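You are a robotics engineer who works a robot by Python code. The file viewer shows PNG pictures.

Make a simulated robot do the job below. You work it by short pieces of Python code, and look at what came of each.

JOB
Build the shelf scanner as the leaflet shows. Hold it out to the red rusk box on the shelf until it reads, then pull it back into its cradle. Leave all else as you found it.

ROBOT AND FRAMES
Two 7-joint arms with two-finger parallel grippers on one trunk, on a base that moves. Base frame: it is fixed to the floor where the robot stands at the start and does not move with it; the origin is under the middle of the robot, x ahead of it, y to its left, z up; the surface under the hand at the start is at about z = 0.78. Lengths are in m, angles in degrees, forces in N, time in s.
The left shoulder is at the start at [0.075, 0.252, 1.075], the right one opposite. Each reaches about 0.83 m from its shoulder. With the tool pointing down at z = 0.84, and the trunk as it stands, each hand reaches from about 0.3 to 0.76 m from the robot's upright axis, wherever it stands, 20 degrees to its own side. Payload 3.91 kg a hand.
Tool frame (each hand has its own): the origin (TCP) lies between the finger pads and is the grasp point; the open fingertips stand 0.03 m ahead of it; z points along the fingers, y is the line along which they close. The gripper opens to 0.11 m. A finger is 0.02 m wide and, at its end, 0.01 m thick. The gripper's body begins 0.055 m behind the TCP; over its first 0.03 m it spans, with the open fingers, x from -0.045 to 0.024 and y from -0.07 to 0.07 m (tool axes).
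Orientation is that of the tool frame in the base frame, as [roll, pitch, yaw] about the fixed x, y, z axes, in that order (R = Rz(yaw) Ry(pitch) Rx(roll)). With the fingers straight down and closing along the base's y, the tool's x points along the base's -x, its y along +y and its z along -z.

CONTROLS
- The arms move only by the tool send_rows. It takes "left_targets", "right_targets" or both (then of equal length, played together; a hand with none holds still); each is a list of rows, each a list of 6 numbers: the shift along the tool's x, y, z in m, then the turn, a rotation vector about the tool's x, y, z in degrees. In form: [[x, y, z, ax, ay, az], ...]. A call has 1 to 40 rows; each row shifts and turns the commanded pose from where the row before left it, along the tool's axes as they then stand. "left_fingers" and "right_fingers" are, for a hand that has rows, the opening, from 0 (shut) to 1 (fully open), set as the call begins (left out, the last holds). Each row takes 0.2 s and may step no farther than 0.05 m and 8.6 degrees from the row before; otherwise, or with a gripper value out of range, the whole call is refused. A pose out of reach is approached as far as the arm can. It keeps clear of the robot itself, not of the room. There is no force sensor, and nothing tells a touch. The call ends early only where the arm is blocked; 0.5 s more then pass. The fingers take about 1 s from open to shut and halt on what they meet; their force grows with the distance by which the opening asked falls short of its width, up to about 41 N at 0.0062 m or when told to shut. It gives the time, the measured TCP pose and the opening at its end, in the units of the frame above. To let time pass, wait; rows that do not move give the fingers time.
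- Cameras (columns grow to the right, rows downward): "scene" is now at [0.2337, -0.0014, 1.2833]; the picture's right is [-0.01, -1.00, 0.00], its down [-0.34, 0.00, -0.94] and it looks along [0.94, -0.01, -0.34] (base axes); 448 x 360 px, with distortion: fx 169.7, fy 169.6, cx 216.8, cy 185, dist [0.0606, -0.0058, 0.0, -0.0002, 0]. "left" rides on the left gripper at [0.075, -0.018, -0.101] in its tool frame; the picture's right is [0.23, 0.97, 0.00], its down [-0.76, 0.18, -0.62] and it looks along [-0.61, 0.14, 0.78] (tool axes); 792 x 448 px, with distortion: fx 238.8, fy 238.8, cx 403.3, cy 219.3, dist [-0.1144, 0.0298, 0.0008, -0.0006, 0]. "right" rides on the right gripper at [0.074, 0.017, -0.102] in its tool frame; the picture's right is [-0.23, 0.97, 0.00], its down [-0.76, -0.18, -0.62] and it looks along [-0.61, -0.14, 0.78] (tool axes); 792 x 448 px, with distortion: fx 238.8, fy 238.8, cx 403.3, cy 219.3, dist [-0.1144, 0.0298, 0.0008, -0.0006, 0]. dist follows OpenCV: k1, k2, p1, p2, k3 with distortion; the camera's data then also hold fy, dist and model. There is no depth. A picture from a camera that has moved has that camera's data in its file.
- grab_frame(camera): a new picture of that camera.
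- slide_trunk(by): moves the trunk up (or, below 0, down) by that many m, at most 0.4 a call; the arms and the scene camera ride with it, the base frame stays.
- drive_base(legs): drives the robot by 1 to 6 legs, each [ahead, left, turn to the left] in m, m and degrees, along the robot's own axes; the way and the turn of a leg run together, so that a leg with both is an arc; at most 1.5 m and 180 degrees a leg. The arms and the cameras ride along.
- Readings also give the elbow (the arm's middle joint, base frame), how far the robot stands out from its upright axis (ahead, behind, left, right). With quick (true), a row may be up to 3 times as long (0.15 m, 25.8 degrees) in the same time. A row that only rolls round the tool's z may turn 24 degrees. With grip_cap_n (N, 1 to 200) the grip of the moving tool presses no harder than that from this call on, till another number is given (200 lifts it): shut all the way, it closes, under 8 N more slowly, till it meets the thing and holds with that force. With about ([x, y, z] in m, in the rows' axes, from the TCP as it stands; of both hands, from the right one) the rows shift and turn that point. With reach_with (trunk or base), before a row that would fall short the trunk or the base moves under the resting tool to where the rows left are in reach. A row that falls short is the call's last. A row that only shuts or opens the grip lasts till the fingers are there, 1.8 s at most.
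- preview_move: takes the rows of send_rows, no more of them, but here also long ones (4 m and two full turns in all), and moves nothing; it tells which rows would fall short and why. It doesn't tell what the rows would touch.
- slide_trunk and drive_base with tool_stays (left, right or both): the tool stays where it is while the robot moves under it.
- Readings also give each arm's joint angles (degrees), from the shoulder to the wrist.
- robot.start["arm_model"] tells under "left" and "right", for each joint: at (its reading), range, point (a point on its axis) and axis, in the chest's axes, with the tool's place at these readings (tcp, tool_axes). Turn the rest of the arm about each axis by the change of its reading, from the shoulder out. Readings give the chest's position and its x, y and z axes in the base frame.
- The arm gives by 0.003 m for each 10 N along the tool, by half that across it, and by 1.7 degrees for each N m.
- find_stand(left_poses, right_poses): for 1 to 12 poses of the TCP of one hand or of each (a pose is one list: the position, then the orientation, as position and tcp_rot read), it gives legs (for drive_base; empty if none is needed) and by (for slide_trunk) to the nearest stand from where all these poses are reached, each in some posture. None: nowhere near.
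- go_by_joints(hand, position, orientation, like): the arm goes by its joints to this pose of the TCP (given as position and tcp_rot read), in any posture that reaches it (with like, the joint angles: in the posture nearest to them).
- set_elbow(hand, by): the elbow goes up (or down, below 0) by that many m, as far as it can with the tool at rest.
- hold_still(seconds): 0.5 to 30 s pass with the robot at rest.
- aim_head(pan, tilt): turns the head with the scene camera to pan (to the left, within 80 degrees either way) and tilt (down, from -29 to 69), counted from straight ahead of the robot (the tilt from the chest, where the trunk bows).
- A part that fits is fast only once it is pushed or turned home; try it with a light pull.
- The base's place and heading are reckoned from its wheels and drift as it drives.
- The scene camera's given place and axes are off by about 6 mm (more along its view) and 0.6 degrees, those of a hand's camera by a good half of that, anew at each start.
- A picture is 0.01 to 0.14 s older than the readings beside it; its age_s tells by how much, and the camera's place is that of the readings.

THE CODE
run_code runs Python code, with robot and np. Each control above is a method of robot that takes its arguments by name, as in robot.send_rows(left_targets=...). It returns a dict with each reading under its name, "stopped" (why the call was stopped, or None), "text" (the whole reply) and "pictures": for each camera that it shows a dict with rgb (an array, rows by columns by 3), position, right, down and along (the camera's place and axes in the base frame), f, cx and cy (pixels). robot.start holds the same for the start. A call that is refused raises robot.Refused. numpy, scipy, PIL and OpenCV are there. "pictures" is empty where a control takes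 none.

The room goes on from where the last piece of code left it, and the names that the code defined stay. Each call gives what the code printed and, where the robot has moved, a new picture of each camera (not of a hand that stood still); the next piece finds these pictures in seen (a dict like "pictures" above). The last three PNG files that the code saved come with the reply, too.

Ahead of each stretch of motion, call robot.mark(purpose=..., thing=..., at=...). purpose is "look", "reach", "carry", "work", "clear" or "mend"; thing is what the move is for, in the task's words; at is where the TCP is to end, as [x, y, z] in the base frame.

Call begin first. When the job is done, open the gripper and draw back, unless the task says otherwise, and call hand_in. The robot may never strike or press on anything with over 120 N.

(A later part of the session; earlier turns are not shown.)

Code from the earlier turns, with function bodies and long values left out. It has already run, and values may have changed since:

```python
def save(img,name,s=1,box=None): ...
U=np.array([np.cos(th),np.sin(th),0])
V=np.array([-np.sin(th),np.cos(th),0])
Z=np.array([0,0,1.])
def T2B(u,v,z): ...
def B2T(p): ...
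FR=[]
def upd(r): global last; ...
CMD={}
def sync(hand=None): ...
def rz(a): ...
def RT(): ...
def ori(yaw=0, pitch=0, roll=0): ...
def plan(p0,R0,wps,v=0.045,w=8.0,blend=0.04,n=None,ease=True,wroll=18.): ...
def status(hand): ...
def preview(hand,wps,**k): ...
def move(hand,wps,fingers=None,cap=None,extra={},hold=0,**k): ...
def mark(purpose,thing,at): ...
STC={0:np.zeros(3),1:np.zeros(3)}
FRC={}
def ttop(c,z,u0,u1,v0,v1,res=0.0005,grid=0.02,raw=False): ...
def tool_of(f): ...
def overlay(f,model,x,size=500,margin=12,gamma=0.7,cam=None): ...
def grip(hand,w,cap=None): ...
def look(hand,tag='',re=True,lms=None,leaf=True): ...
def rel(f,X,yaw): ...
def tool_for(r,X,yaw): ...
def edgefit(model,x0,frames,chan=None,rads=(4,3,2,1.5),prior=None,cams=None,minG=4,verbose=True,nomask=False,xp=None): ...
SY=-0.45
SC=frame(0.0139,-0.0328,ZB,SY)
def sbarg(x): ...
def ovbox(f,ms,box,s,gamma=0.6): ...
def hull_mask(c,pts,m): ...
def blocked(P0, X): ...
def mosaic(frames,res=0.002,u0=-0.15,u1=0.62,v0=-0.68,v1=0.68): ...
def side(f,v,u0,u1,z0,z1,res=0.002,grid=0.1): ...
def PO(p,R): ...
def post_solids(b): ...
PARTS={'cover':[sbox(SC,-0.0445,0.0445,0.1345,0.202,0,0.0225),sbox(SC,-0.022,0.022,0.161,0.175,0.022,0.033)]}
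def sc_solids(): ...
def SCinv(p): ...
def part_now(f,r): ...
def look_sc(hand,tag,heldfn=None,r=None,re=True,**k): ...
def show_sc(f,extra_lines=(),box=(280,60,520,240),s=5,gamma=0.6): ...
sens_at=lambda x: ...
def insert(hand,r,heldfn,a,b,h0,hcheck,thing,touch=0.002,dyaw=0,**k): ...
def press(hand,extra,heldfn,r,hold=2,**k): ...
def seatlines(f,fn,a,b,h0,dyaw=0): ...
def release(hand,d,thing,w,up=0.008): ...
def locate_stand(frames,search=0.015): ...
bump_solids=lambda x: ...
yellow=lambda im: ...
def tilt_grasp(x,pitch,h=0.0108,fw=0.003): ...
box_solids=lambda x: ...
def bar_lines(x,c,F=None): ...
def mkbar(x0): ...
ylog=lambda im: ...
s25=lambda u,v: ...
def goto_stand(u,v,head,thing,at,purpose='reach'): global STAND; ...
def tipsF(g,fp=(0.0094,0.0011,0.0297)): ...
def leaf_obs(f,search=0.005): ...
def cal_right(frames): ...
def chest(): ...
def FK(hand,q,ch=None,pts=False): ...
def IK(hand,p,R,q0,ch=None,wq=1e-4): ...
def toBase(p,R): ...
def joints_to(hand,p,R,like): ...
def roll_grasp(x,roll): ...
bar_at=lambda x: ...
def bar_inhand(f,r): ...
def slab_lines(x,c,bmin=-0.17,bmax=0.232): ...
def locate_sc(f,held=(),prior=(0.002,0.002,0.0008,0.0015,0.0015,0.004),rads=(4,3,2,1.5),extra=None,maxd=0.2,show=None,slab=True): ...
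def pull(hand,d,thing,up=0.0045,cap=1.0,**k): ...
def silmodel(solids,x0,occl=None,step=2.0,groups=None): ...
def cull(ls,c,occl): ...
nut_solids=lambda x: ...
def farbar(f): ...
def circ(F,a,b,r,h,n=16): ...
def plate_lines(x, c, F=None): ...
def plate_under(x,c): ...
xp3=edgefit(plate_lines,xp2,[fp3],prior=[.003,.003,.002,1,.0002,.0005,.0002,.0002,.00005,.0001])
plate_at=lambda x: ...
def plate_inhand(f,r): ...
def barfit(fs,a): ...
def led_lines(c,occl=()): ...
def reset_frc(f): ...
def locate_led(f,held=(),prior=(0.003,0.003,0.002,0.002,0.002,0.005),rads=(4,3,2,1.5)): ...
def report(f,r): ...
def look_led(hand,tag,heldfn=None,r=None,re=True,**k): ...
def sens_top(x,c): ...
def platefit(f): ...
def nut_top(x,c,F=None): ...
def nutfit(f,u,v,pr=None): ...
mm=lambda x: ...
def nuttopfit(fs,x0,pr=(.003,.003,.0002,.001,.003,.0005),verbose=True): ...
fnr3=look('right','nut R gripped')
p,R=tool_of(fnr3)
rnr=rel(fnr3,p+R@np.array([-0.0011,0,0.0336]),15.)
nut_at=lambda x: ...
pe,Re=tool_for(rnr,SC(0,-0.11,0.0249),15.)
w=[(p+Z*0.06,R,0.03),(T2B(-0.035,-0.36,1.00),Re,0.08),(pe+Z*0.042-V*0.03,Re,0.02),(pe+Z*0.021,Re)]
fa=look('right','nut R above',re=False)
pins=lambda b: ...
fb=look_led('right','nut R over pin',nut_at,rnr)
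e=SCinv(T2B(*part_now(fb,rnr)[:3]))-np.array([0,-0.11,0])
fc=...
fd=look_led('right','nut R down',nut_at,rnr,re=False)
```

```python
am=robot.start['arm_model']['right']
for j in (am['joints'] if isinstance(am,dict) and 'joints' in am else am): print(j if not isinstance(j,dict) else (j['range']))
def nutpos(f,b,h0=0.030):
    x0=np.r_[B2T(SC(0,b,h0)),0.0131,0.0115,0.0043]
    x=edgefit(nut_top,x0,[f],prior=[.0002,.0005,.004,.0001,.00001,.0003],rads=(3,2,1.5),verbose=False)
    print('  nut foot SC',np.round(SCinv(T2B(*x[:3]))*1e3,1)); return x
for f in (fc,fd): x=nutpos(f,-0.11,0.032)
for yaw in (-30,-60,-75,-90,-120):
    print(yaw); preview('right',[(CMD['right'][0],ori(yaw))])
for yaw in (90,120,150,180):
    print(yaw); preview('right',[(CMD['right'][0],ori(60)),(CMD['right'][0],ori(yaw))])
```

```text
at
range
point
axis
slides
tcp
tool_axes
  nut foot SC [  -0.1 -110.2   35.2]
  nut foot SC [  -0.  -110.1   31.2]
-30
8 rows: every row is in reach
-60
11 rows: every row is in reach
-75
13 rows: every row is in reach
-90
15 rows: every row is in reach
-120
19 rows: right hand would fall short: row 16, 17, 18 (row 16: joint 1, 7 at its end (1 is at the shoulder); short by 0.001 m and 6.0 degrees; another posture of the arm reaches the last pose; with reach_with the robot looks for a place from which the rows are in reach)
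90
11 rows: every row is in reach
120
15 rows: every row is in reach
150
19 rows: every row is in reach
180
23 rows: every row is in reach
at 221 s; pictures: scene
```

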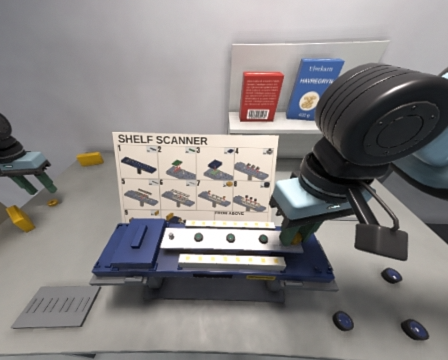

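```python
print(am['range'])
# keep the nut's axis where it stands now
p,R=tool_of(fd); ax=SC(0,-0.11,0); off=R.T@(ax-p); off[2]=0; print('post axis in tool',off)
pc,Rc=CMD['right']
def turn_wps(pc,Rc,off,ang,dz,n=None):
    n=n or max(2,int(abs(ang)/8)); A=pc+Rc@off; w=[]
    for k in range(1,n+1):
        Rk=rz(ang*k/n)@Rc; w.append((A-Rk@off+Z*dz*k/n,Rk,0.0))
    return w
mark('work','screw right nut down',pc)
w=turn_wps(pc+Z*0.002,Rc,off,-90,0.0)
rows,end=plan(pc,Rc,w); print(len(rows),np.round(rows[:3],4))
move('right',w)
fe=look_led('right','nut R turned',nut_at,rnr,re=False)
x=nutpos(fe,-0.11,0.030)
save(show_sc(fe,pins(-0.11)+nut_top(x,None),box=(320,100,500,240),s=7),'p1.png')
```

```text
[[-66.0, 170.0], [-23.0, 147.0], [-147.0, 147.0], [2.0, 144.0], [-164.0, 164.0], [-115.0, 115.0], [-172.0, 172.0]]
post axis in tool [-0.0011  0.0001  0.    ]
13 [[ 0.      0.0001 -0.001   0.0147 -0.0094  3.8961]
 [ 0.      0.0002 -0.001   0.0294 -0.0188  7.7921]
 [ 0.      0.0002  0.      0.0294 -0.0188  7.7921]]
right T [ 0.0139 -0.142   0.992 ] err mm [ 1.9 -0.2  3.5] deg [-0.04 -0.18  0.27] grip 0.0241 q [139.7, 40.7, -88.3, 125.9, 108.7, -93.1, 161.4] elbow [-0.03 -0.44  1.16] t 223.6
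  pic 115 nut R turned [ 0.0138 -0.1414  0.9921] vs cmd [1.8 0.3 3.6] [-0.01 -0.14  0.23]
  locate_led 115 n 64 corr mm [-1.4 -0.2  0. ] deg [-0.01  0.01 -0.01]
  tool SC [  -0.7 -108.9   62.1] vs cmd [0.4 0.  3.6] [-0.02 -0.13  0.22]
  part SC [  -0.2 -110.1   28.5] yaw -74.33 tilt [ 0.12 -0.05]
  nut foot SC [  -0.1 -110.1   31.1]
at 224 s; pictures: scene, right, p1.png
```

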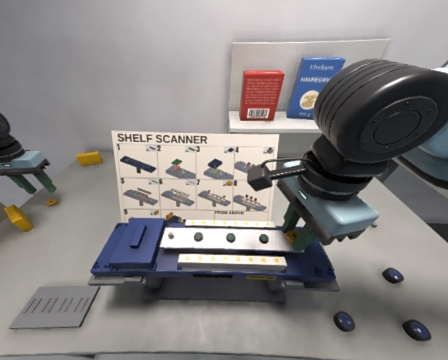

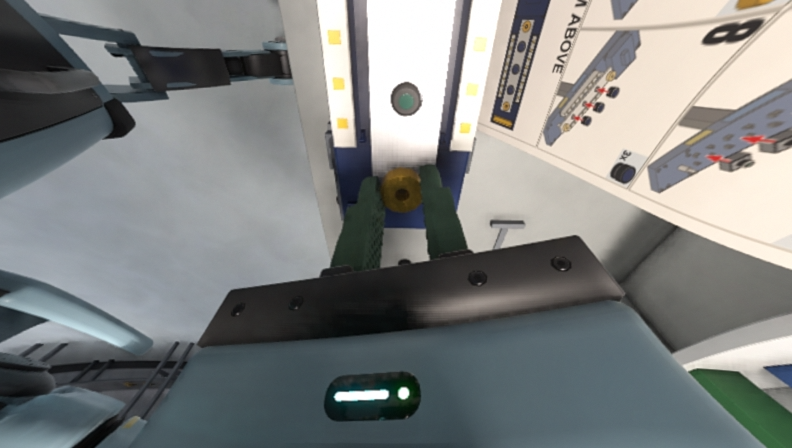

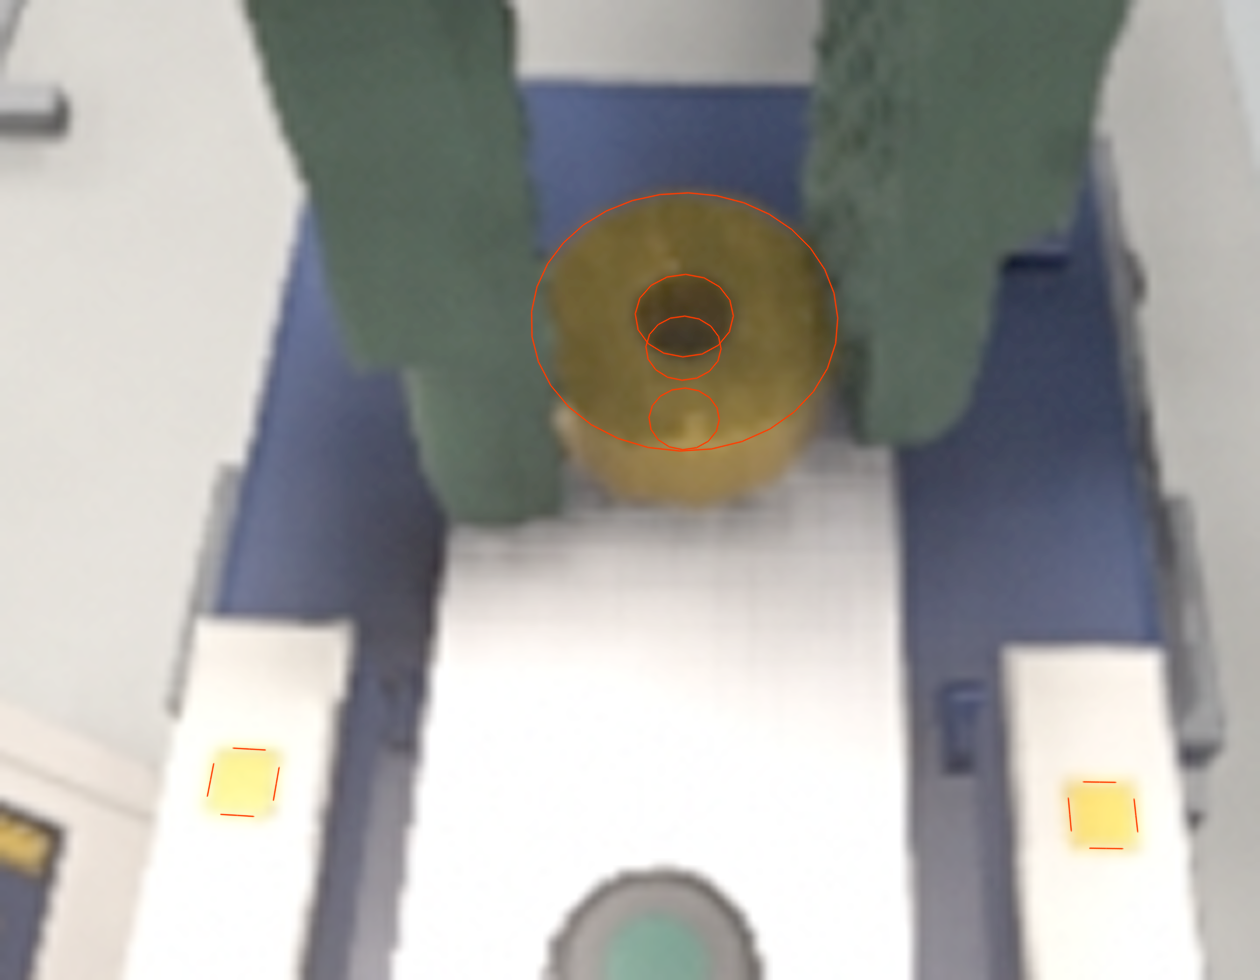

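```python
def roll(hand,ang,fingers=None,cap=None,dz=0,w=22.,to=None):
    # turn about the vertical through the TCP by ang (counter-clockwise from above)
    p,R=CMD[hand]; n=int(np.ceil(abs(ang)/w)); sg=np.sign((R.T@Z)[2])
    rows=[[0,0,0,0,0,float(sg*ang/n)] for _ in range(n)]
    a={hand+'_targets':rows}
    if fingers is not None: a[hand+'_fingers']=float(fingers)
    if cap is not None: a['grip_cap_n']=cap
    r=upd(robot.send_rows(**a)); CMD[hand]=(p,R@rz(sg*ang)); status(hand)
    if r.get('stopped'): sync(hand)
    return r
pc,Rc=CMD['right']
move('right',[(pc+Z*0.0033,Rc)],v=0.01)
grip('right',0.035,cap=36)
roll('right',90)
ff=look_led('right','nut R open',nut_at,rnr,re=False)
x=nutpos(ff,-0.11,0.030)
save(show_sc(ff,pins(-0.11)+nut_top(x,None),box=(340,120,500,240),s=7),'p1.png')
save(show_sc(ff,[],box=(340,120,500,240),s=7),'p2.png')
```

```text
right T [ 0.0139 -0.142   0.992 ] err mm [ 1.9 -0.2  0.2] deg [-0.04 -0.18  0.27] grip 0.0241 q [139.8, 40.7, -88.3, 125.9, 108.8, -93.1, 161.4] elbow [-0.03 -0.44  1.16] t 223.9
right T [ 0.015  -0.1414  0.9908] err mm [ 3.   0.3 -1. ] deg [-0.04 -0.18  0.27] grip 0.035 q [139.6, 40.7, -88.3, 126.0, 108.6, -93.0, 161.5] elbow [-0.03 -0.44  1.16] t 224.5
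right T [ 0.015  -0.1423  0.9912] err mm [ 3.  -0.6 -0.6] deg [-0.12  0.11  0.47] grip 0.035 q [132.4, 40.2, -80.5, 125.8, 106.4, -98.5, 72.9] elbow [-0.03 -0.44  1.13] t 226.1
  pic 116 nut R open [ 0.0145 -0.1421  0.9915] vs cmd [ 2.5 -0.4 -0.3] [-0.07  0.18  0.44]
  locate_led 116 n 64 corr mm [-2.2  0.5  0.7] deg [-0.05 -0.07 -0.17]
  tool SC [  -0.7 -108.8   62.1] vs cmd [0.3 0.1 0.3] [-0.13  0.11  0.27]
  part SC [   0.4 -108.7   28.5] yaw 15.72 tilt [-0.45  0.21]
  nut foot SC [  -0.  -110.    30.9]
at 226 s; pictures: scene, right, p1.png, p2.png
```

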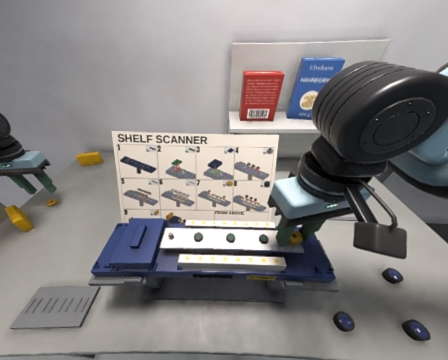

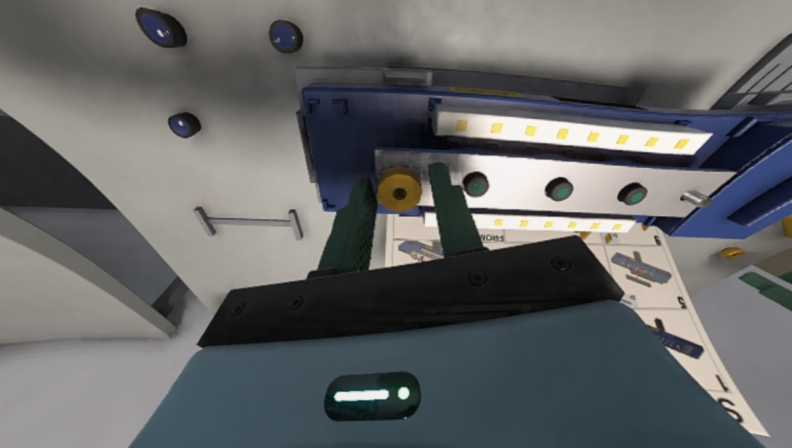

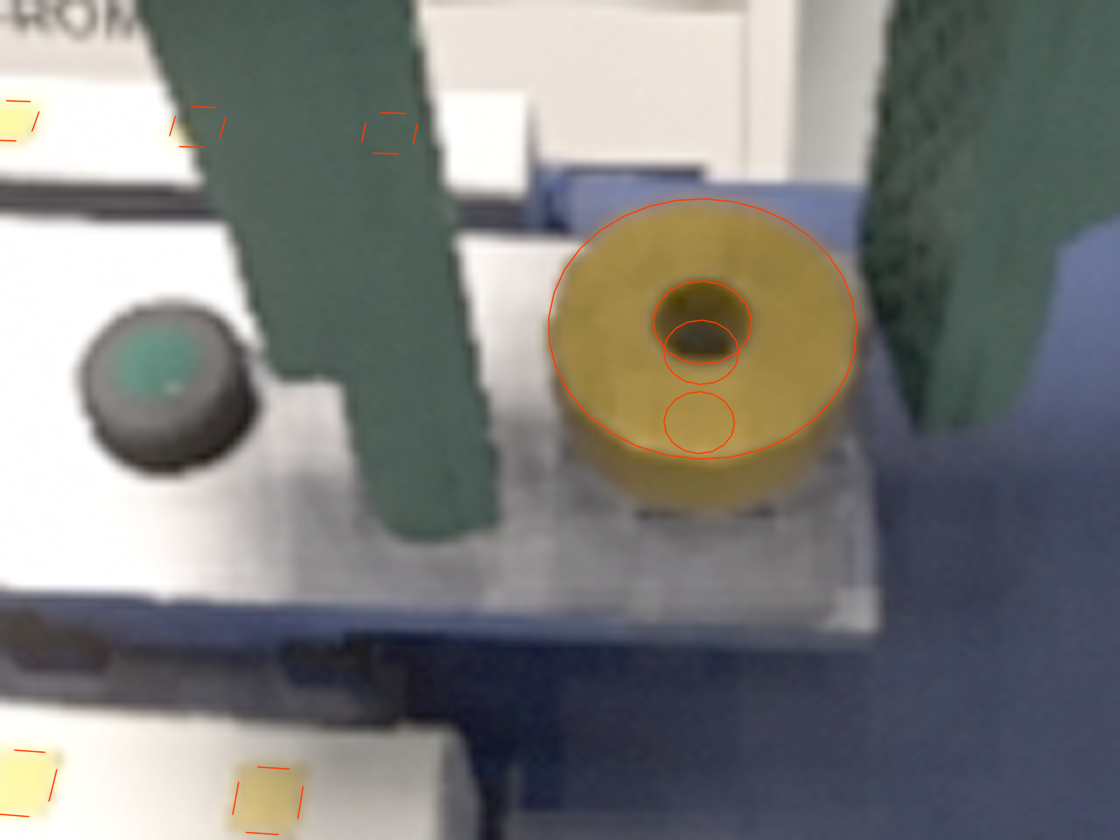

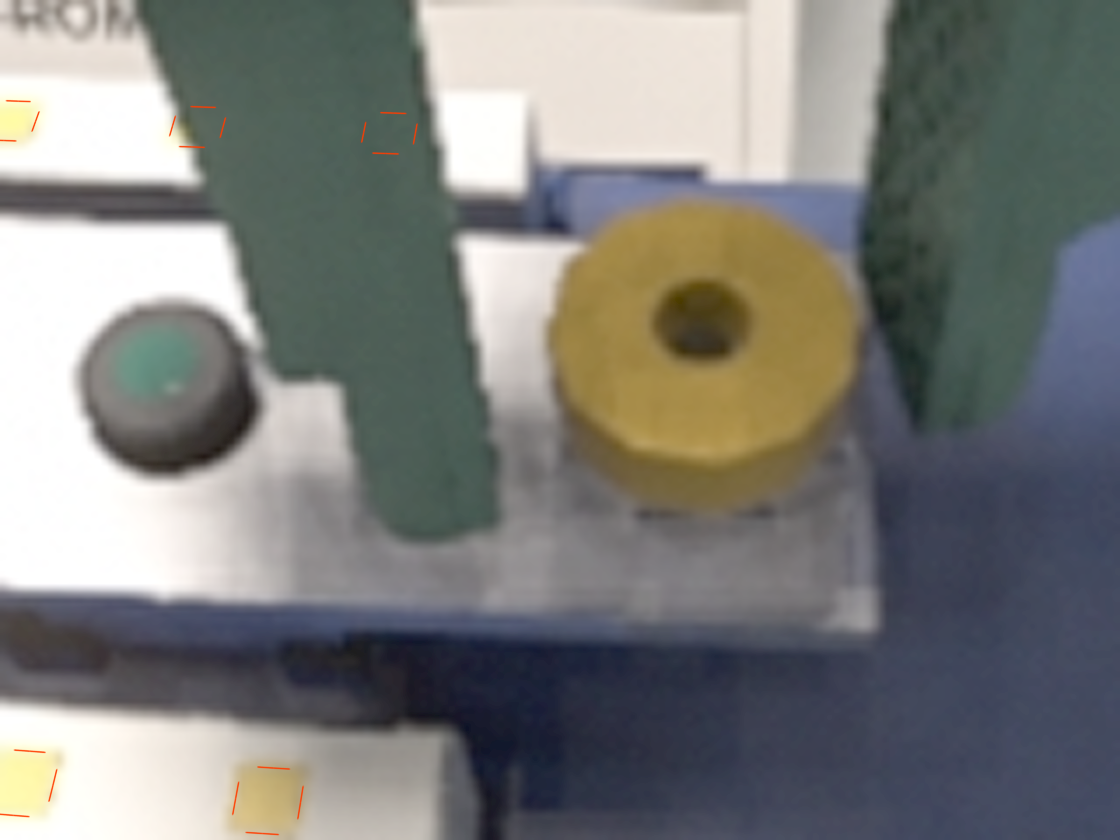

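```python
CMD['right']=tool_of(ff)
pc,Rc=CMD['right']
ptgt=SC(0,-0.11,0.061)
print(robot.preview_move(right_targets=[[0,0,0,0,0,-21.]]*11)['text'])
mark('work','screw right nut down',ptgt)
move('right',[(ptgt,ori(30))],v=0.01)
roll('right',215)
fg=look_led('right','nut R regrip',nut_at,rnr,re=False)
x=nutpos(fg,-0.11,0.030)
save(show_sc(fg,pins(-0.11)+nut_top(x,None),box=(320,100,500,240),s=7),'p1.png')
```

```text
every row is in reach
right T [ 0.0143 -0.1432  0.9885] err mm [ 1.3 -0.4 -2.5] deg [ 0.19 -0.12  0.08] grip 0.035 q [130.5, 40.6, -78.8, 126.1, 105.6, -99.2, 58.0] elbow [-0.03 -0.44  1.12] t 226.8
right T [ 0.0144 -0.1433  0.9888] err mm [ 1.4 -0.5 -2.2] deg [-0.09  0.04  0.08] grip 0.035 q [124.3, 39.2, -71.9, 126.0, 103.7, -104.7, -155.7] elbow [-0.02 -0.44  1.09] t 229.2
  pic 117 nut R regrip [ 0.0149 -0.1431  0.989 ] vs cmd [ 1.8 -0.3 -2. ] [-0.02 -0.01  0.13]
  locate_led 117 n 64 corr mm [-1.4 -0.3  1.3] deg [ 0.03  0.01 -0.02]
  tool SC [   0.5 -110.6   60.3] vs cmd [ 0.5 -0.6 -0.7] [0.01 0.01 0.11]
  part SC [  -0.  -111.6   26.7] yaw -114.25 tilt [-0.15  0.22]
  nut foot SC [   0.  -109.8   31.8]
at 229 s; pictures: scene, right, p1.png
```

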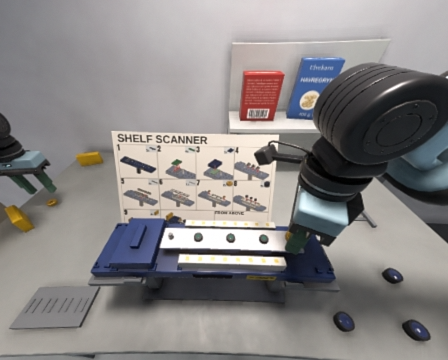

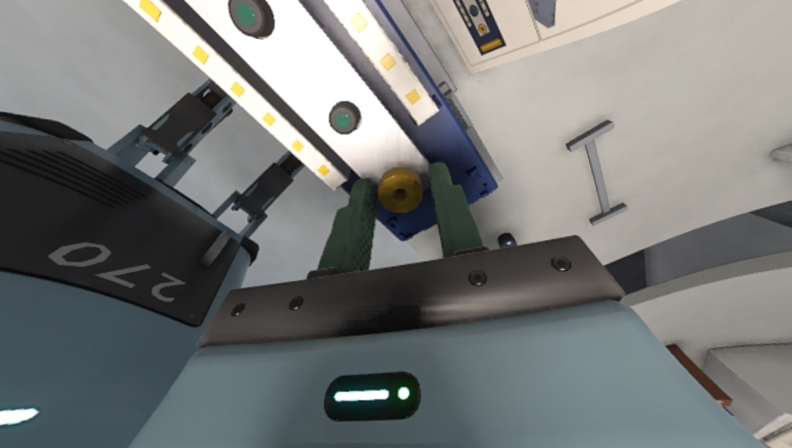

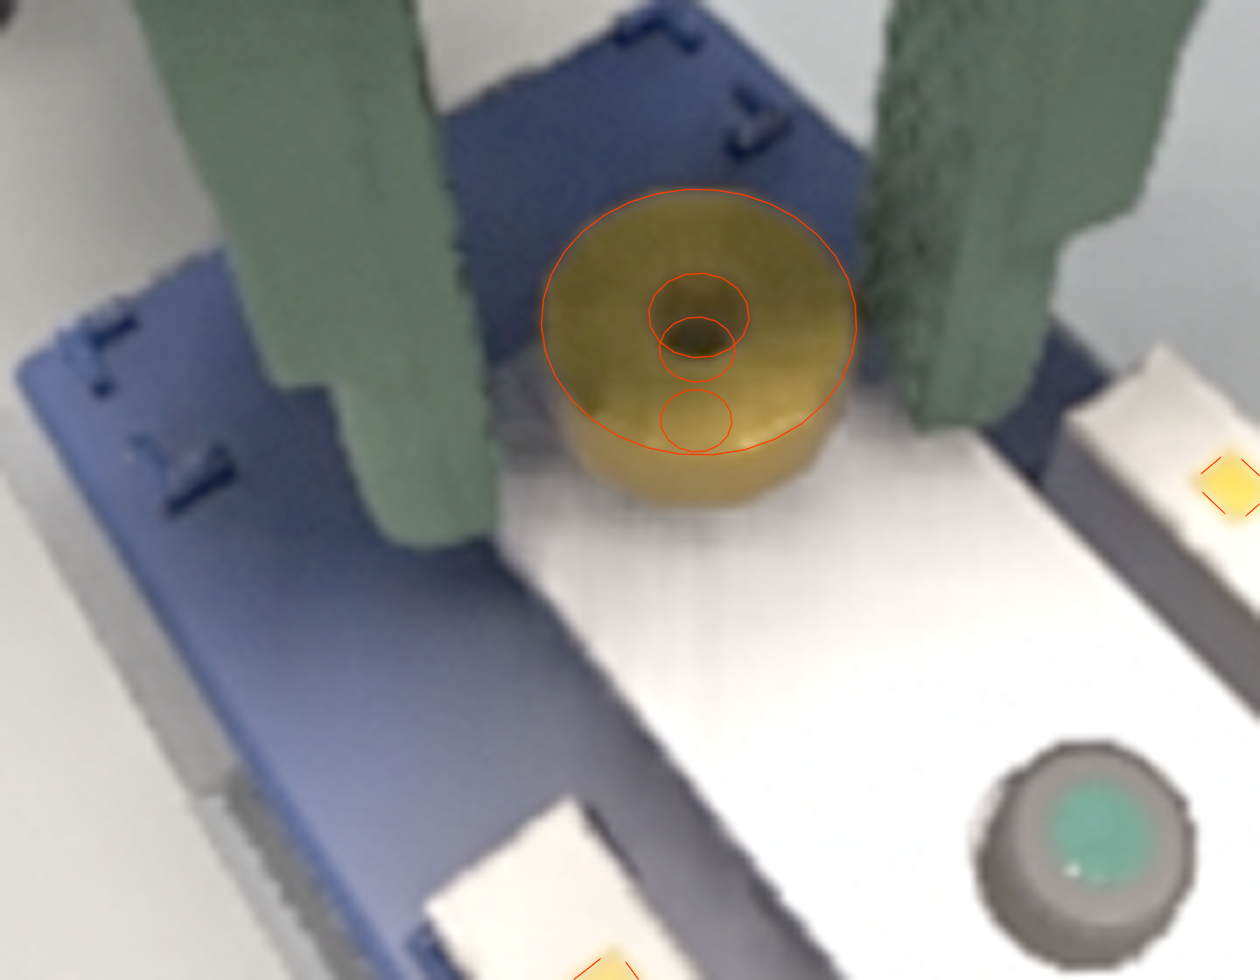

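```python
x0=np.r_[B2T(SC(0,-0.11,0.031)),0.0131,0.0115,0.0043]
x=edgefit(nut_top,x0,[ff,fg],prior=[.002,.002,.004,.0005,.00001,.0003],rads=(3,2,1.5)); print('both views',np.round(SCinv(T2B(*x[:3]))*1e3,1))
grip('right',0.0,cap=36)
pc,Rc=CMD['right']
move('right',[(pc-Z*0.002,rz(-5)@Rc)],v=0.01)
roll('right',-225,w=15)
fh=look_led('right','nut R turned 2',nut_at,rnr,re=False)
x=nutpos(fh,-0.11,0.030)
save(show_sc(fh,pins(-0.11)+nut_top(x,None),box=(340,120,500,240),s=7),'p1.png')
```

```text
fit [ 0.0129 -0.1429  0.9612  0.0132  0.0115  0.0042] n [46, 48] med px 0.17
both views [  -0.2 -110.1   31.2]
right T [ 0.0143 -0.1432  0.9887] err mm [ 1.3 -0.4 -2.3] deg [-0.18  0.08 -0.02] grip 0.024 q [124.3, 39.2, -71.9, 125.9, 103.7, -104.7, -155.6] elbow [-0.02 -0.44  1.09] t 230.2
right T [ 0.0142 -0.143   0.9887] err mm [ 1.2 -0.2 -0.3] deg [ 0.05  0.09 -0.12] grip 0.024 q [124.1, 39.5, -73.0, 126.1, 103.1, -103.7, -150.6] elbow [-0.02 -0.44  1.1 ] t 230.9
right T [ 0.0153 -0.1429  0.9882] err mm [ 2.2 -0.1 -0.8] deg [ 0.15 -0.17 -0.22] grip 0.024 q [142.4, 41.1, -93.8, 126.2, 108.7, -88.8, 70.2] elbow [-0.04 -0.45  1.17] t 234.3
  pic 118 nut R turned 2 [ 0.015  -0.1431  0.9883] vs cmd [ 2.  -0.3 -0.7] [ 0.1  -0.17 -0.25]
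  locate_led 118 n 64 corr mm [-1.8  0.2  0.9] deg [-0.02 -0.06 -0.13]
  tool SC [   0.1 -110.1   59.3] vs cmd [ 0.1 -0.1  0.3] [ 0.08 -0.23 -0.38]
  part SC [   1.3 -109.8   25.7] yaw 15.26 tilt [-0.12 -0.03]
  nut foot SC [  -0.  -110.2   30.2]
at 234 s; pictures: scene, right, p1.png
```

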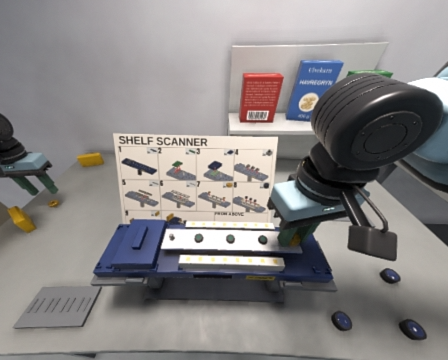

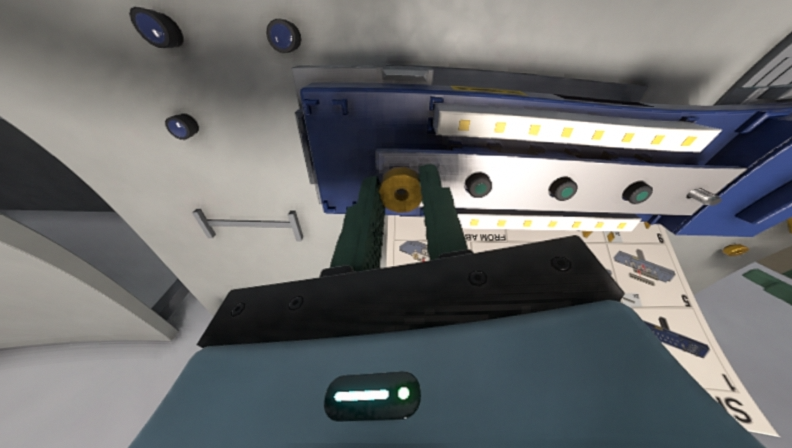

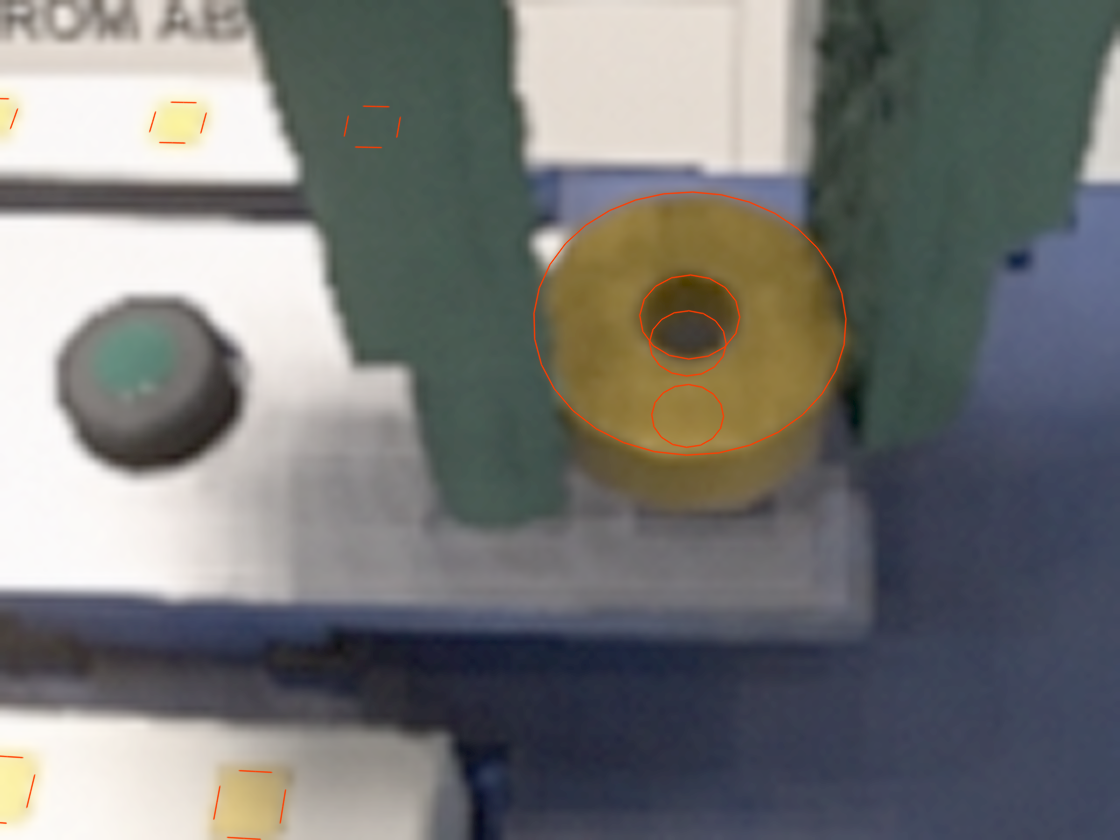

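```python
def roll(hand,ang,fingers=None,cap=None,dz=0,w=23.5,shift=None):
    p,R=CMD[hand]; n=int(np.ceil(abs(ang)/w)); sg=np.sign((R.T@Z)[2])
    D=Z*dz+(0 if shift is None else shift); rows=[]; Rk=R
    for k in range(n):
        rows.append([float(a) for a in Rk.T@D/n]+[0.,0.,float(sg*ang/n)]); Rk=Rk@rz(sg*ang/n)
    a={hand+'_targets':rows}
    if fingers is not None: a[hand+'_fingers']=float(fingers)
    if cap is not None: a['grip_cap_n']=cap
    r=upd(robot.send_rows(**a)); CMD[hand]=(p+D,Rk); status(hand)
    if r.get('stopped'): print('STOPPED',r['stopped']); sync(hand)
    return r
try:
    roll('right',-90,dz=-0.0004)
except robot.Refused as e:
    print('refused',e); roll('right',-90)
fi=look_led('right','nut R stroke2 end',nut_at,rnr,re=False); x=nutpos(fi,-0.11,0.030)
```

```text
right T [ 0.0151 -0.1433  0.9879] err mm [ 2.  -0.5 -0.7] deg [ 0.03 -0.1  -0.22] grip 0.024 q [150.2, 40.3, -102.4, 126.0, 111.8, -83.0, 157.7] elbow [-0.05 -0.44  1.2 ] t 235.5
  pic 119 nut R stroke2 end [ 0.0149 -0.1431  0.9884] vs cmd [ 1.9 -0.3 -0.2] [ 0.06  0.02 -0.21]
  locate_led 119 n 64 corr mm [-2.1 -0.1  0.5] deg [-0.   -0.01  0.01]
  tool SC [  -0.2 -110.4   59. ] vs cmd [-0.2 -0.4  0.4] [ 0.06  0.01 -0.21]
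  part SC [   0.1 -111.4   25.4] yaw -74.57 tilt [-0.13  0.28]
  nut foot SC [  -0.3 -109.8   30.6]
at 235 s; pictures: scene, right
```

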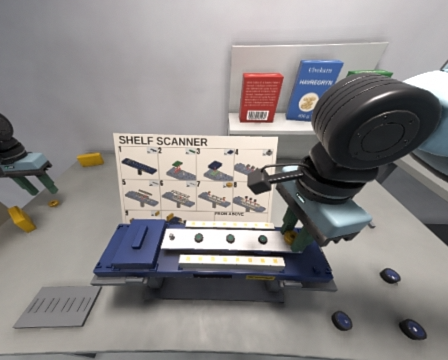

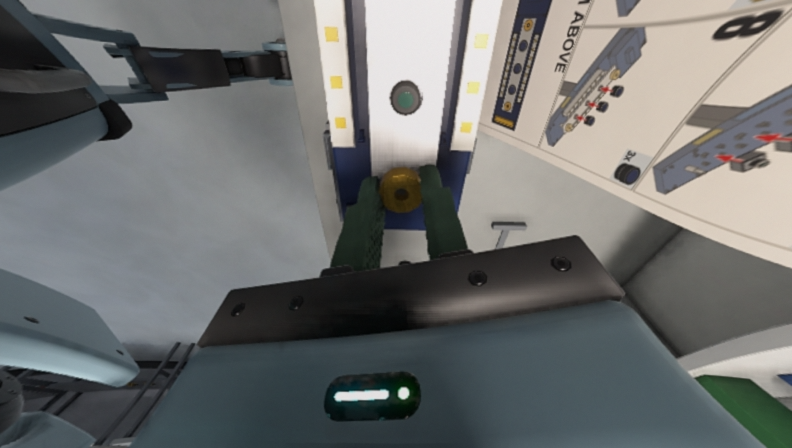

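```python
def nutpos(f,b,h0=0.030,a=-0.0002):
    best=None
    x0=np.r_[B2T(SC(a,b,h0)),0.0131,0.0115,0.0043]
    x=edgefit(nut_top,x0,[f],prior=[.00002,.00002,.004,.0001,.00001,.0003],rads=(3,2,1.5),verbose=False)
    print('  NUT foot SC',np.round(SCinv(T2B(*x[:3]))*1e3,2)); return x
for f in (fd,fe,ff,fg,fh,fi): nutpos(f,-0.1101)
def stroke(hand,b,h0,ang=320,dz=0.0011,up=None,tag=''):
    grip(hand,0.033,cap=36)
    roll(hand,ang,dz=dz if up is None else up)
    grip(hand,0.0,cap=36)
    roll(hand,-ang,dz=-dz)
    f=look(hand,'nut stroke '+tag,re=False); locate_led(f,nut_at(np.r_[B2T(SC(0,b,h0)),0])); report(f,None)
    return f,nutpos(f,b,h0)
fj,x=stroke('right',-0.1101,0.029,tag='3')
fk,x=stroke('right',-0.1101,0.028,tag='4')
save(show_sc(fk,pins(-0.11)+nut_top(x,None),box=(320,100,500,240),s=7),'p1.png')
```

```text
NUT foot SC [  -0.2  -110.1    31.43]
  NUT foot SC [  -0.2  -110.1    31.11]
  NUT foot SC [  -0.2  -110.09   31.18]
  NUT foot SC [  -0.2  -110.1    31.17]
  NUT foot SC [  -0.2  -110.1    30.53]
  NUT foot SC [  -0.21 -110.1    30.14]
right T [ 0.0173 -0.1431  0.987 ] err mm [ 4.2 -0.3 -1.6] deg [ 0.   -0.   -0.12] grip 0.0332 q [150.1, 40.3, -102.5, 126.0, 111.6, -82.9, 157.8] elbow [-0.05 -0.44  1.21] t 236.0
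right T [ 0.0148 -0.143   0.9894] err mm [ 1.7 -0.2 -0.3] deg [-0.01  0.22  0.18] grip 0.0332 q [124.5, 39.8, -74.3, 126.1, 102.9, -102.7, -156.4] elbow [-0.02 -0.44  1.1 ] t 239.3
right T [ 0.0145 -0.1427  0.9892] err mm [ 1.5  0.1 -0.5] deg [0.08 0.18 0.08] grip 0.0241 q [124.4, 39.7, -74.3, 126.1, 103.0, -102.7, -156.1] elbow [-0.02 -0.44  1.1 ] t 240.1
right T [ 0.014  -0.1438  0.9863] err mm [ 0.9 -1.  -2.3] deg [-0.15  0.17 -0.02] grip 0.024 q [151.6, 40.1, -103.0, 126.0, 112.7, -82.7, 157.5] elbow [-0.06 -0.44  1.21] t 243.3
  pic 120 nut stroke 3 [ 0.0136 -0.1439  0.9871] vs cmd [ 0.6 -1.1 -1.5] [-0.09  0.22 -0.11]
  locate_led 120 n 64 corr mm [-0.7  0.9  1. ] deg [-0.01  0.02 -0.06]
  tool SC [  -0.2 -110.3   58.1] vs cmd [-0.2 -0.3 -0.5] [-0.09  0.24 -0.17]
  NUT foot SC [  -0.21 -110.1    29.28]
right T [ 0.0139 -0.1437  0.9864] err mm [ 0.9 -0.9 -2.2] deg [-0.15  0.17 -0.02] grip 0.0329 q [151.6, 40.1, -103.0, 126.0, 112.7, -82.7, 157.5] elbow [-0.06 -0.44  1.21] t 243.8
right T [ 0.0165 -0.1447  0.9895] err mm [ 3.5 -1.9 -0.2] deg [ 0.09 -0.04  0.18] grip 0.0329 q [126.3, 39.7, -74.1, 126.0, 104.3, -103.0, -156.1] elbow [-0.02 -0.44  1.11] t 247.1
right T [ 0.0164 -0.1444  0.989 ] err mm [ 3.4 -1.6 -0.7] deg [ 0.05 -0.13  0.28] grip 0.0243 q [126.3, 39.7, -74.1, 126.0, 104.2, -102.9, -156.1] elbow [-0.02 -0.44  1.1 ] t 247.6
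right T [ 0.0144 -0.1423  0.9874] err mm [ 1.3  0.5 -1.2] deg [ 0.   -0.   -0.02] grip 0.0241 q [153.1, 39.9, -104.4, 126.0, 113.3, -81.7, 157.0] elbow [-0.06 -0.44  1.21] t 250.9
  pic 121 nut stroke 4 [ 0.0148 -0.1423  0.9872] vs cmd [ 1.8  0.5 -1.4] [ 0.08  0.07 -0.07]
  locate_led 121 n 64 corr mm [-2.1 -0.5  1. ] deg [-0.01 -0.01 -0.08]
  tool SC [  -0.3 -110.    58.2] vs cmd [-0.3 -0.  -0.4] [ 0.08  0.06 -0.15]
  NUT foot SC [  -0.21 -110.1    27.94]
at 251 s; pictures: scene, p1.png
```

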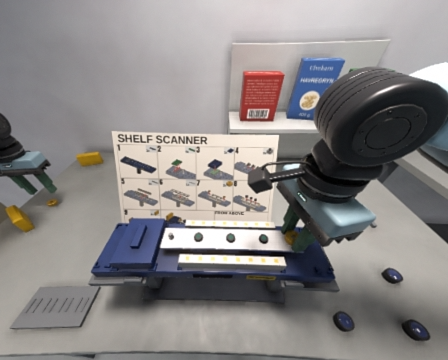

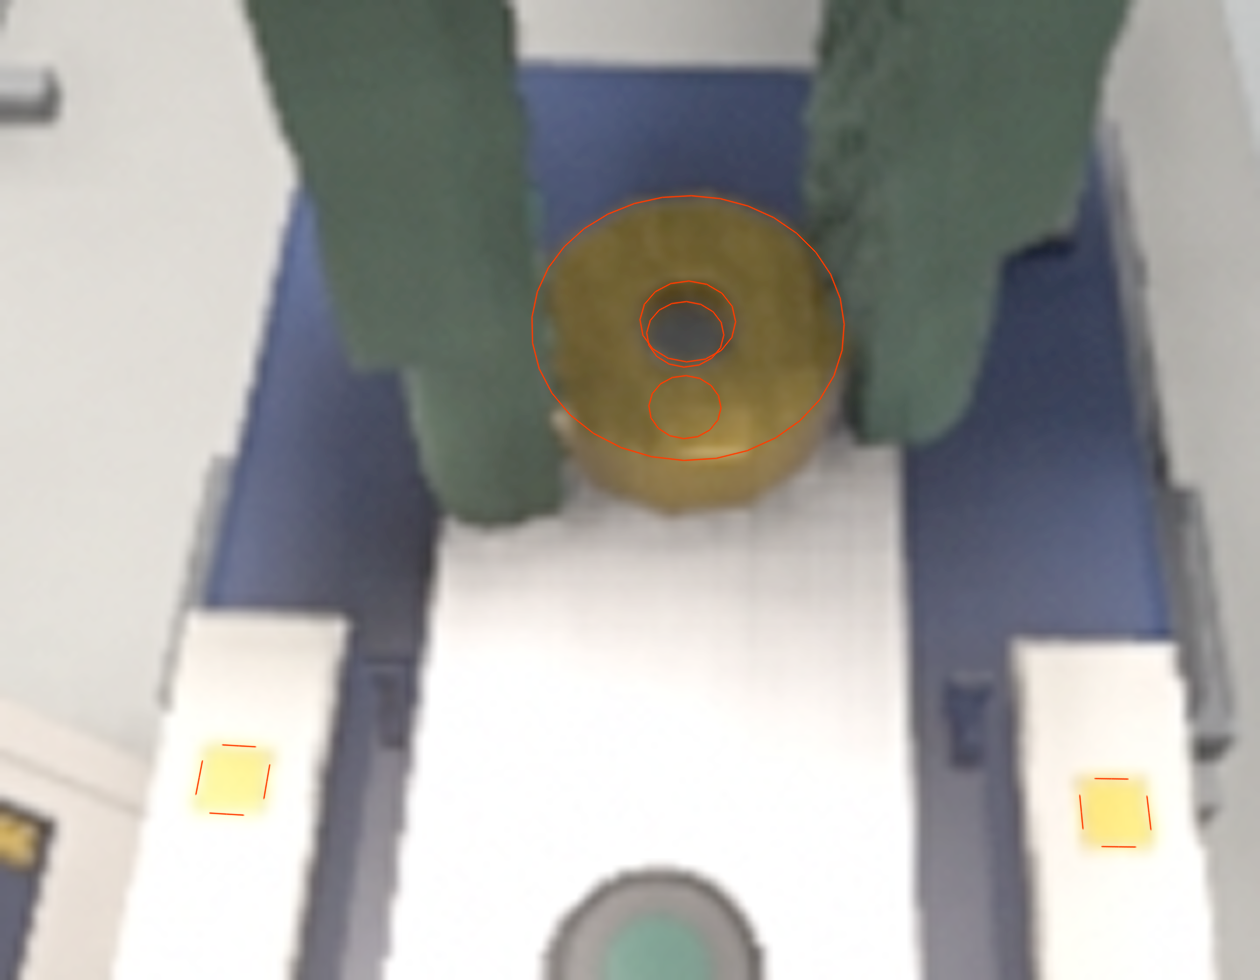

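```python
fl,x=stroke('right',-0.1101,0.027,tag='5')
fm,x=stroke('right',-0.1101,0.026,tag='6')
save(show_sc(fm,pins(-0.11)+nut_top(x,None),box=(320,100,500,240),s=7),'p1.png')
```

```text
right T [ 0.0144 -0.1423  0.9874] err mm [ 1.3  0.5 -1.2] deg [ 0.   -0.   -0.12] grip 0.0335 q [153.1, 39.9, -104.4, 126.0, 113.3, -81.7, 157.1] elbow [-0.06 -0.44  1.21] t 251.4
right T [ 0.0146 -0.1433  0.9882] err mm [ 1.6 -0.5 -1.5] deg [0.04 0.09 0.18] grip 0.0335 q [126.2, 39.5, -73.1, 125.8, 104.5, -103.6, -155.9] elbow [-0.02 -0.44  1.1 ] t 254.7
right T [ 0.0145 -0.1432  0.9881] err mm [ 1.5 -0.4 -1.6] deg [0.04 0.09 0.18] grip 0.0243 q [126.2, 39.5, -73.1, 125.9, 104.5, -103.6, -155.9] elbow [-0.02 -0.44  1.1 ] t 255.2
right T [ 0.0153 -0.1435  0.9867] err mm [ 2.2 -0.7 -1.9] deg [ 0.07  0.12 -0.02] grip 0.0242 q [153.7, 39.9, -104.3, 125.9, 113.9, -81.8, 156.8] elbow [-0.05 -0.44  1.21] t 258.5
  pic 122 nut stroke 5 [ 0.0157 -0.1433  0.9874] vs cmd [ 2.6 -0.5 -1.2] [ 0.11  0.16 -0.11]
  locate_led 122 n 64 corr mm [-0.   0.3  0.5] deg [-0.01  0.02 -0.03]
  tool SC [   2.6 -110.2   57.9] vs cmd [ 2.6 -0.2 -0.7] [ 0.1   0.17 -0.14]
  NUT foot SC [  -0.2  -110.1    26.07]
right T [ 0.0152 -0.1434  0.9867] err mm [ 2.2 -0.6 -1.9] deg [ 0.07  0.12 -0.12] grip 0.0332 q [153.6, 39.9, -104.3, 125.9, 113.9, -81.8, 156.9] elbow [-0.05 -0.44  1.21] t 259.0
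right T [ 0.0157 -0.1417  0.9886] err mm [ 2.7  1.  -1.1] deg [0.   0.   0.18] grip 0.0332 q [126.5, 39.4, -73.6, 125.7, 104.6, -103.4, -155.9] elbow [-0.02 -0.44  1.1 ] t 262.2
right T [ 0.0148 -0.1432  0.9894] err mm [ 1.8 -0.4 -0.3] deg [0.   0.   0.08] grip 0.0241 q [126.4, 39.4, -73.7, 125.8, 104.5, -103.4, -155.9] elbow [-0.02 -0.44  1.1 ] t 263.1
right T [ 0.0143 -0.1427  0.9872] err mm [ 1.2  0.1 -1.4] deg [-0.03  0.1   0.48] grip 0.0245 q [153.1, 40.0, -103.7, 125.9, 113.7, -82.4, 156.6] elbow [-0.06 -0.44  1.21] t 266.5
  pic 123 nut stroke 6 [ 0.0151 -0.1431  0.9867] vs cmd [ 2.  -0.3 -1.9] [-0.02  0.16  0.4 ]
  locate_led 123 n 64 corr mm [-2.3  0.1  1. ] deg [-0.01  0.01 -0.09]
  tool SC [  -0.2 -110.2   57.7] vs cmd [-0.2 -0.2 -0.9] [-0.03  0.17  0.31]
  NUT foot SC [  -0.2  -110.1    26.41]
at 267 s; pictures: scene, p1.png
```

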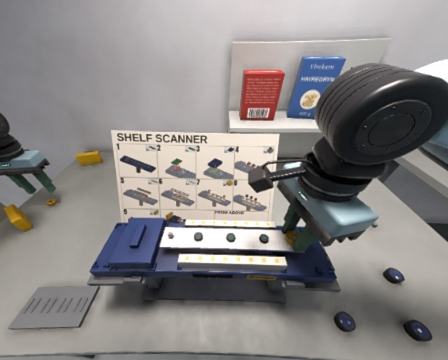

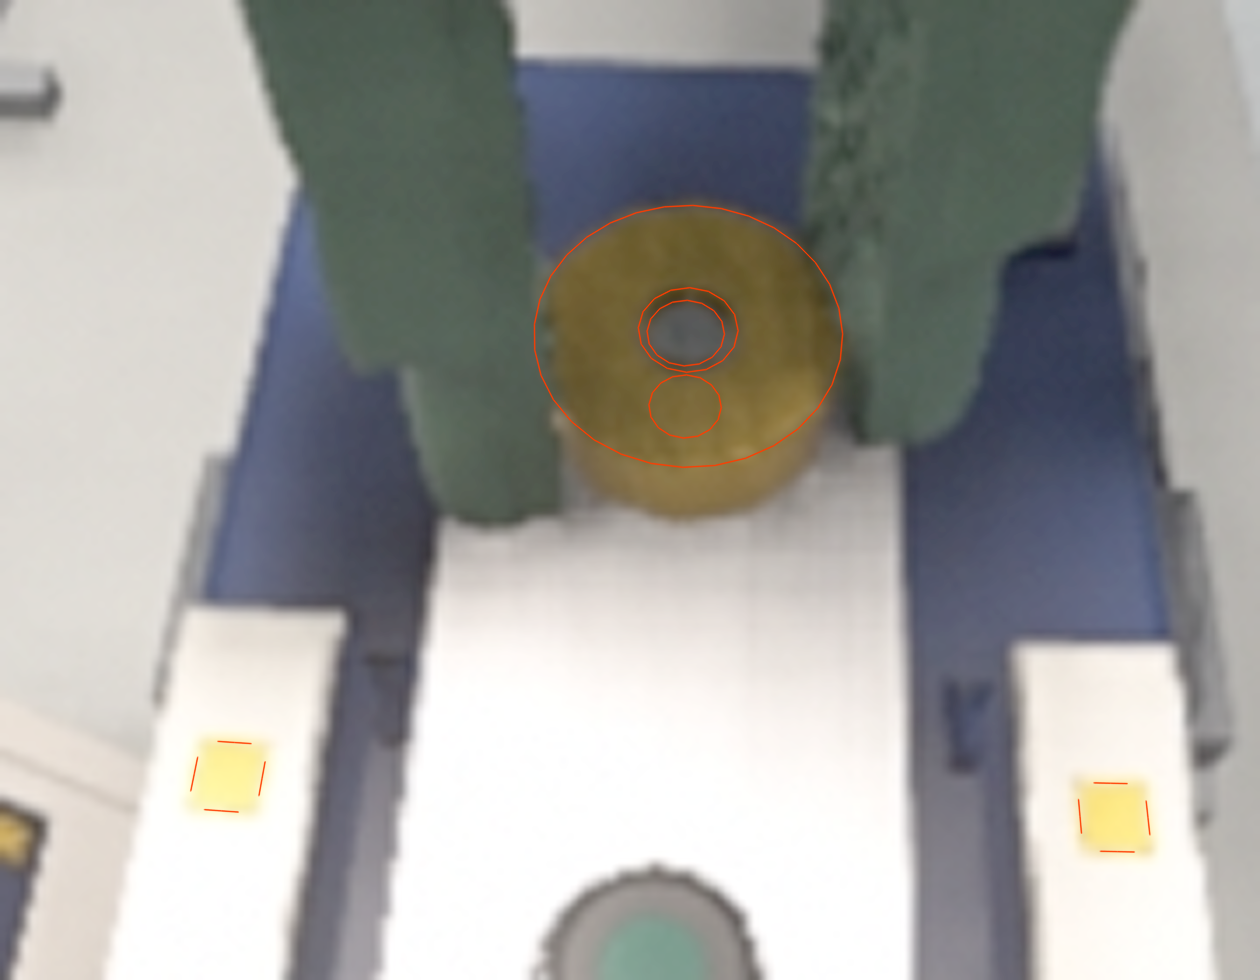

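```python
def locate_led2(f,held=(),init=(-0.002,0,0.001)):
    reset_frc(f); Q=rz(np.degrees(STC[f['stand']][2]))
    FRC[f['id']]=FRC[f['id']]+np.r_[Q.T@RT()@np.array(init),0,0,0]
    return locate_led(f,held)
locate_led2(fl,nut_at(np.r_[B2T(SC(0,-0.11,0.027)),0])); report(fl,None); nutpos(fl,-0.1101,0.027)
roll('right',-10,cap=200,fingers=0,w=5)
fn_=look('right','nut R snug',re=False); locate_led2(fn_,nut_at(np.r_[B2T(SC(0,-0.11,0.026)),0])); report(fn_,None); x=nutpos(fn_,-0.1101,0.026)
save(np.hstack([show_sc(f,[],box=(365,155,440,225),s=7,gamma=0.5) for f in (fl,fm,fn_)]),'p1.png')
```

```text
locate_led 122 n 64 corr mm [-0.9  0.4 -0.2] deg [-0.01 -0.   -0.06]
  tool SC [  -0.2 -110.1   58.3] vs cmd [-0.2 -0.1 -0.3] [ 0.1   0.15 -0.17]
  NUT foot SC [  -0.2  -110.1    26.67]
right T [ 0.0141 -0.1428  0.9872] err mm [ 1.1 -0.  -1.4] deg [-0.    0.    0.68] grip 0.0252 q [153.8, 39.9, -104.5, 126.0, 113.8, -81.7, 166.2] elbow [-0.06 -0.44  1.21] t 267.3
  pic 124 nut R snug [ 0.0144 -0.1428  0.9878] vs cmd [ 1.4 -0.  -0.8] [-0.04  0.01  0.6 ]
  locate_led 124 n 64 corr mm [ 0.4 -0.2 -0.9] deg [0.02 0.02 0.07]
  tool SC [  -0.2 -110.3   57.9] vs cmd [-0.2 -0.3 -0.7] [-0.02  0.03  0.67]
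  NUT foot SC [  -0.21 -110.1    26.39]
at 267 s; pictures: scene, right, p1.png
```

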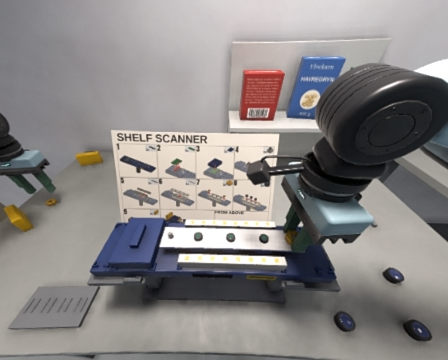

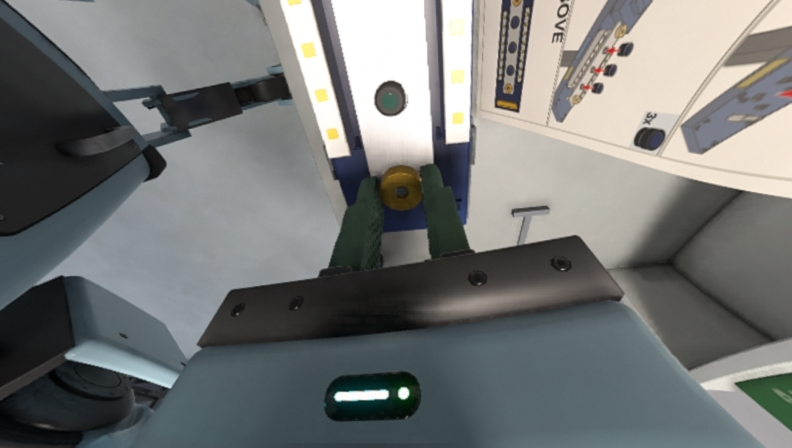

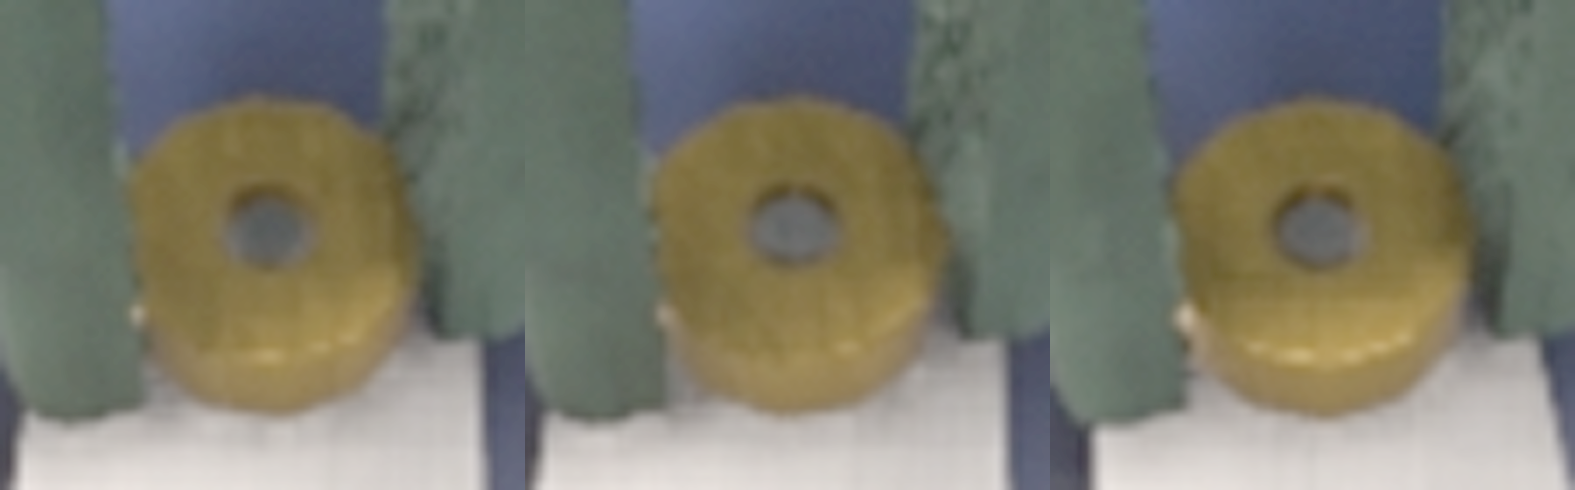

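```python
PARTS['nutR']=nut_at(np.r_[B2T(SC(0,-0.11,0.0255)),0])
lens_solids=nut_solids
LZ=[]
for (u,v) in ((-0.063,-0.266),(-0.069,-0.395),(0.027,-0.425)):
    fs=[FR[i] for i in ((108,109,111,113) if u<0 else (111,113,97,98))]
    x=np.array([u,v,0.7813,0.015,0.018]); 
    for rads in((8,6,4),(4,3,2),(2,1.5)):
        x=edgefit(silmodel(lens_solids,x),x,fs,prior=[.005,.005,.00001,.002,.004],rads=rads,verbose=rads==(2,1.5))
    LZ.append(x)
ims=[np.hstack([overlay(FR[i],silmodel(lens_solids,x),x,size=350) for i in ii]) for x,ii in zip(LZ,((108,109,111,113),(108,109,111,113),(111,113,97,98)))]
save(np.vstack(ims),'p1.png')
save(np.hstack([ttop(FR[111],0.915,-0.10,0.10,-0.28,-0.12,res=0.00025,grid=0.02),ttop(FR[117],0.915,-0.10,0.10,-0.28,-0.12,res=0.00025,grid=0.02)]),'p2.png')
```

```text
fit [-0.065  -0.2681  0.7813  0.0144  0.0174] n [129, 154, 70, 78] med px 0.33
fit [-0.0706 -0.3975  0.7813  0.0145  0.0192] n [126, 162, 98, 114] med px 0.37
fit [ 0.0283 -0.4302  0.7813  0.0147  0.0182] n [65, 68, 136, 253] med px 0.41
at 267 s; pictures: p1.png, p2.png
```

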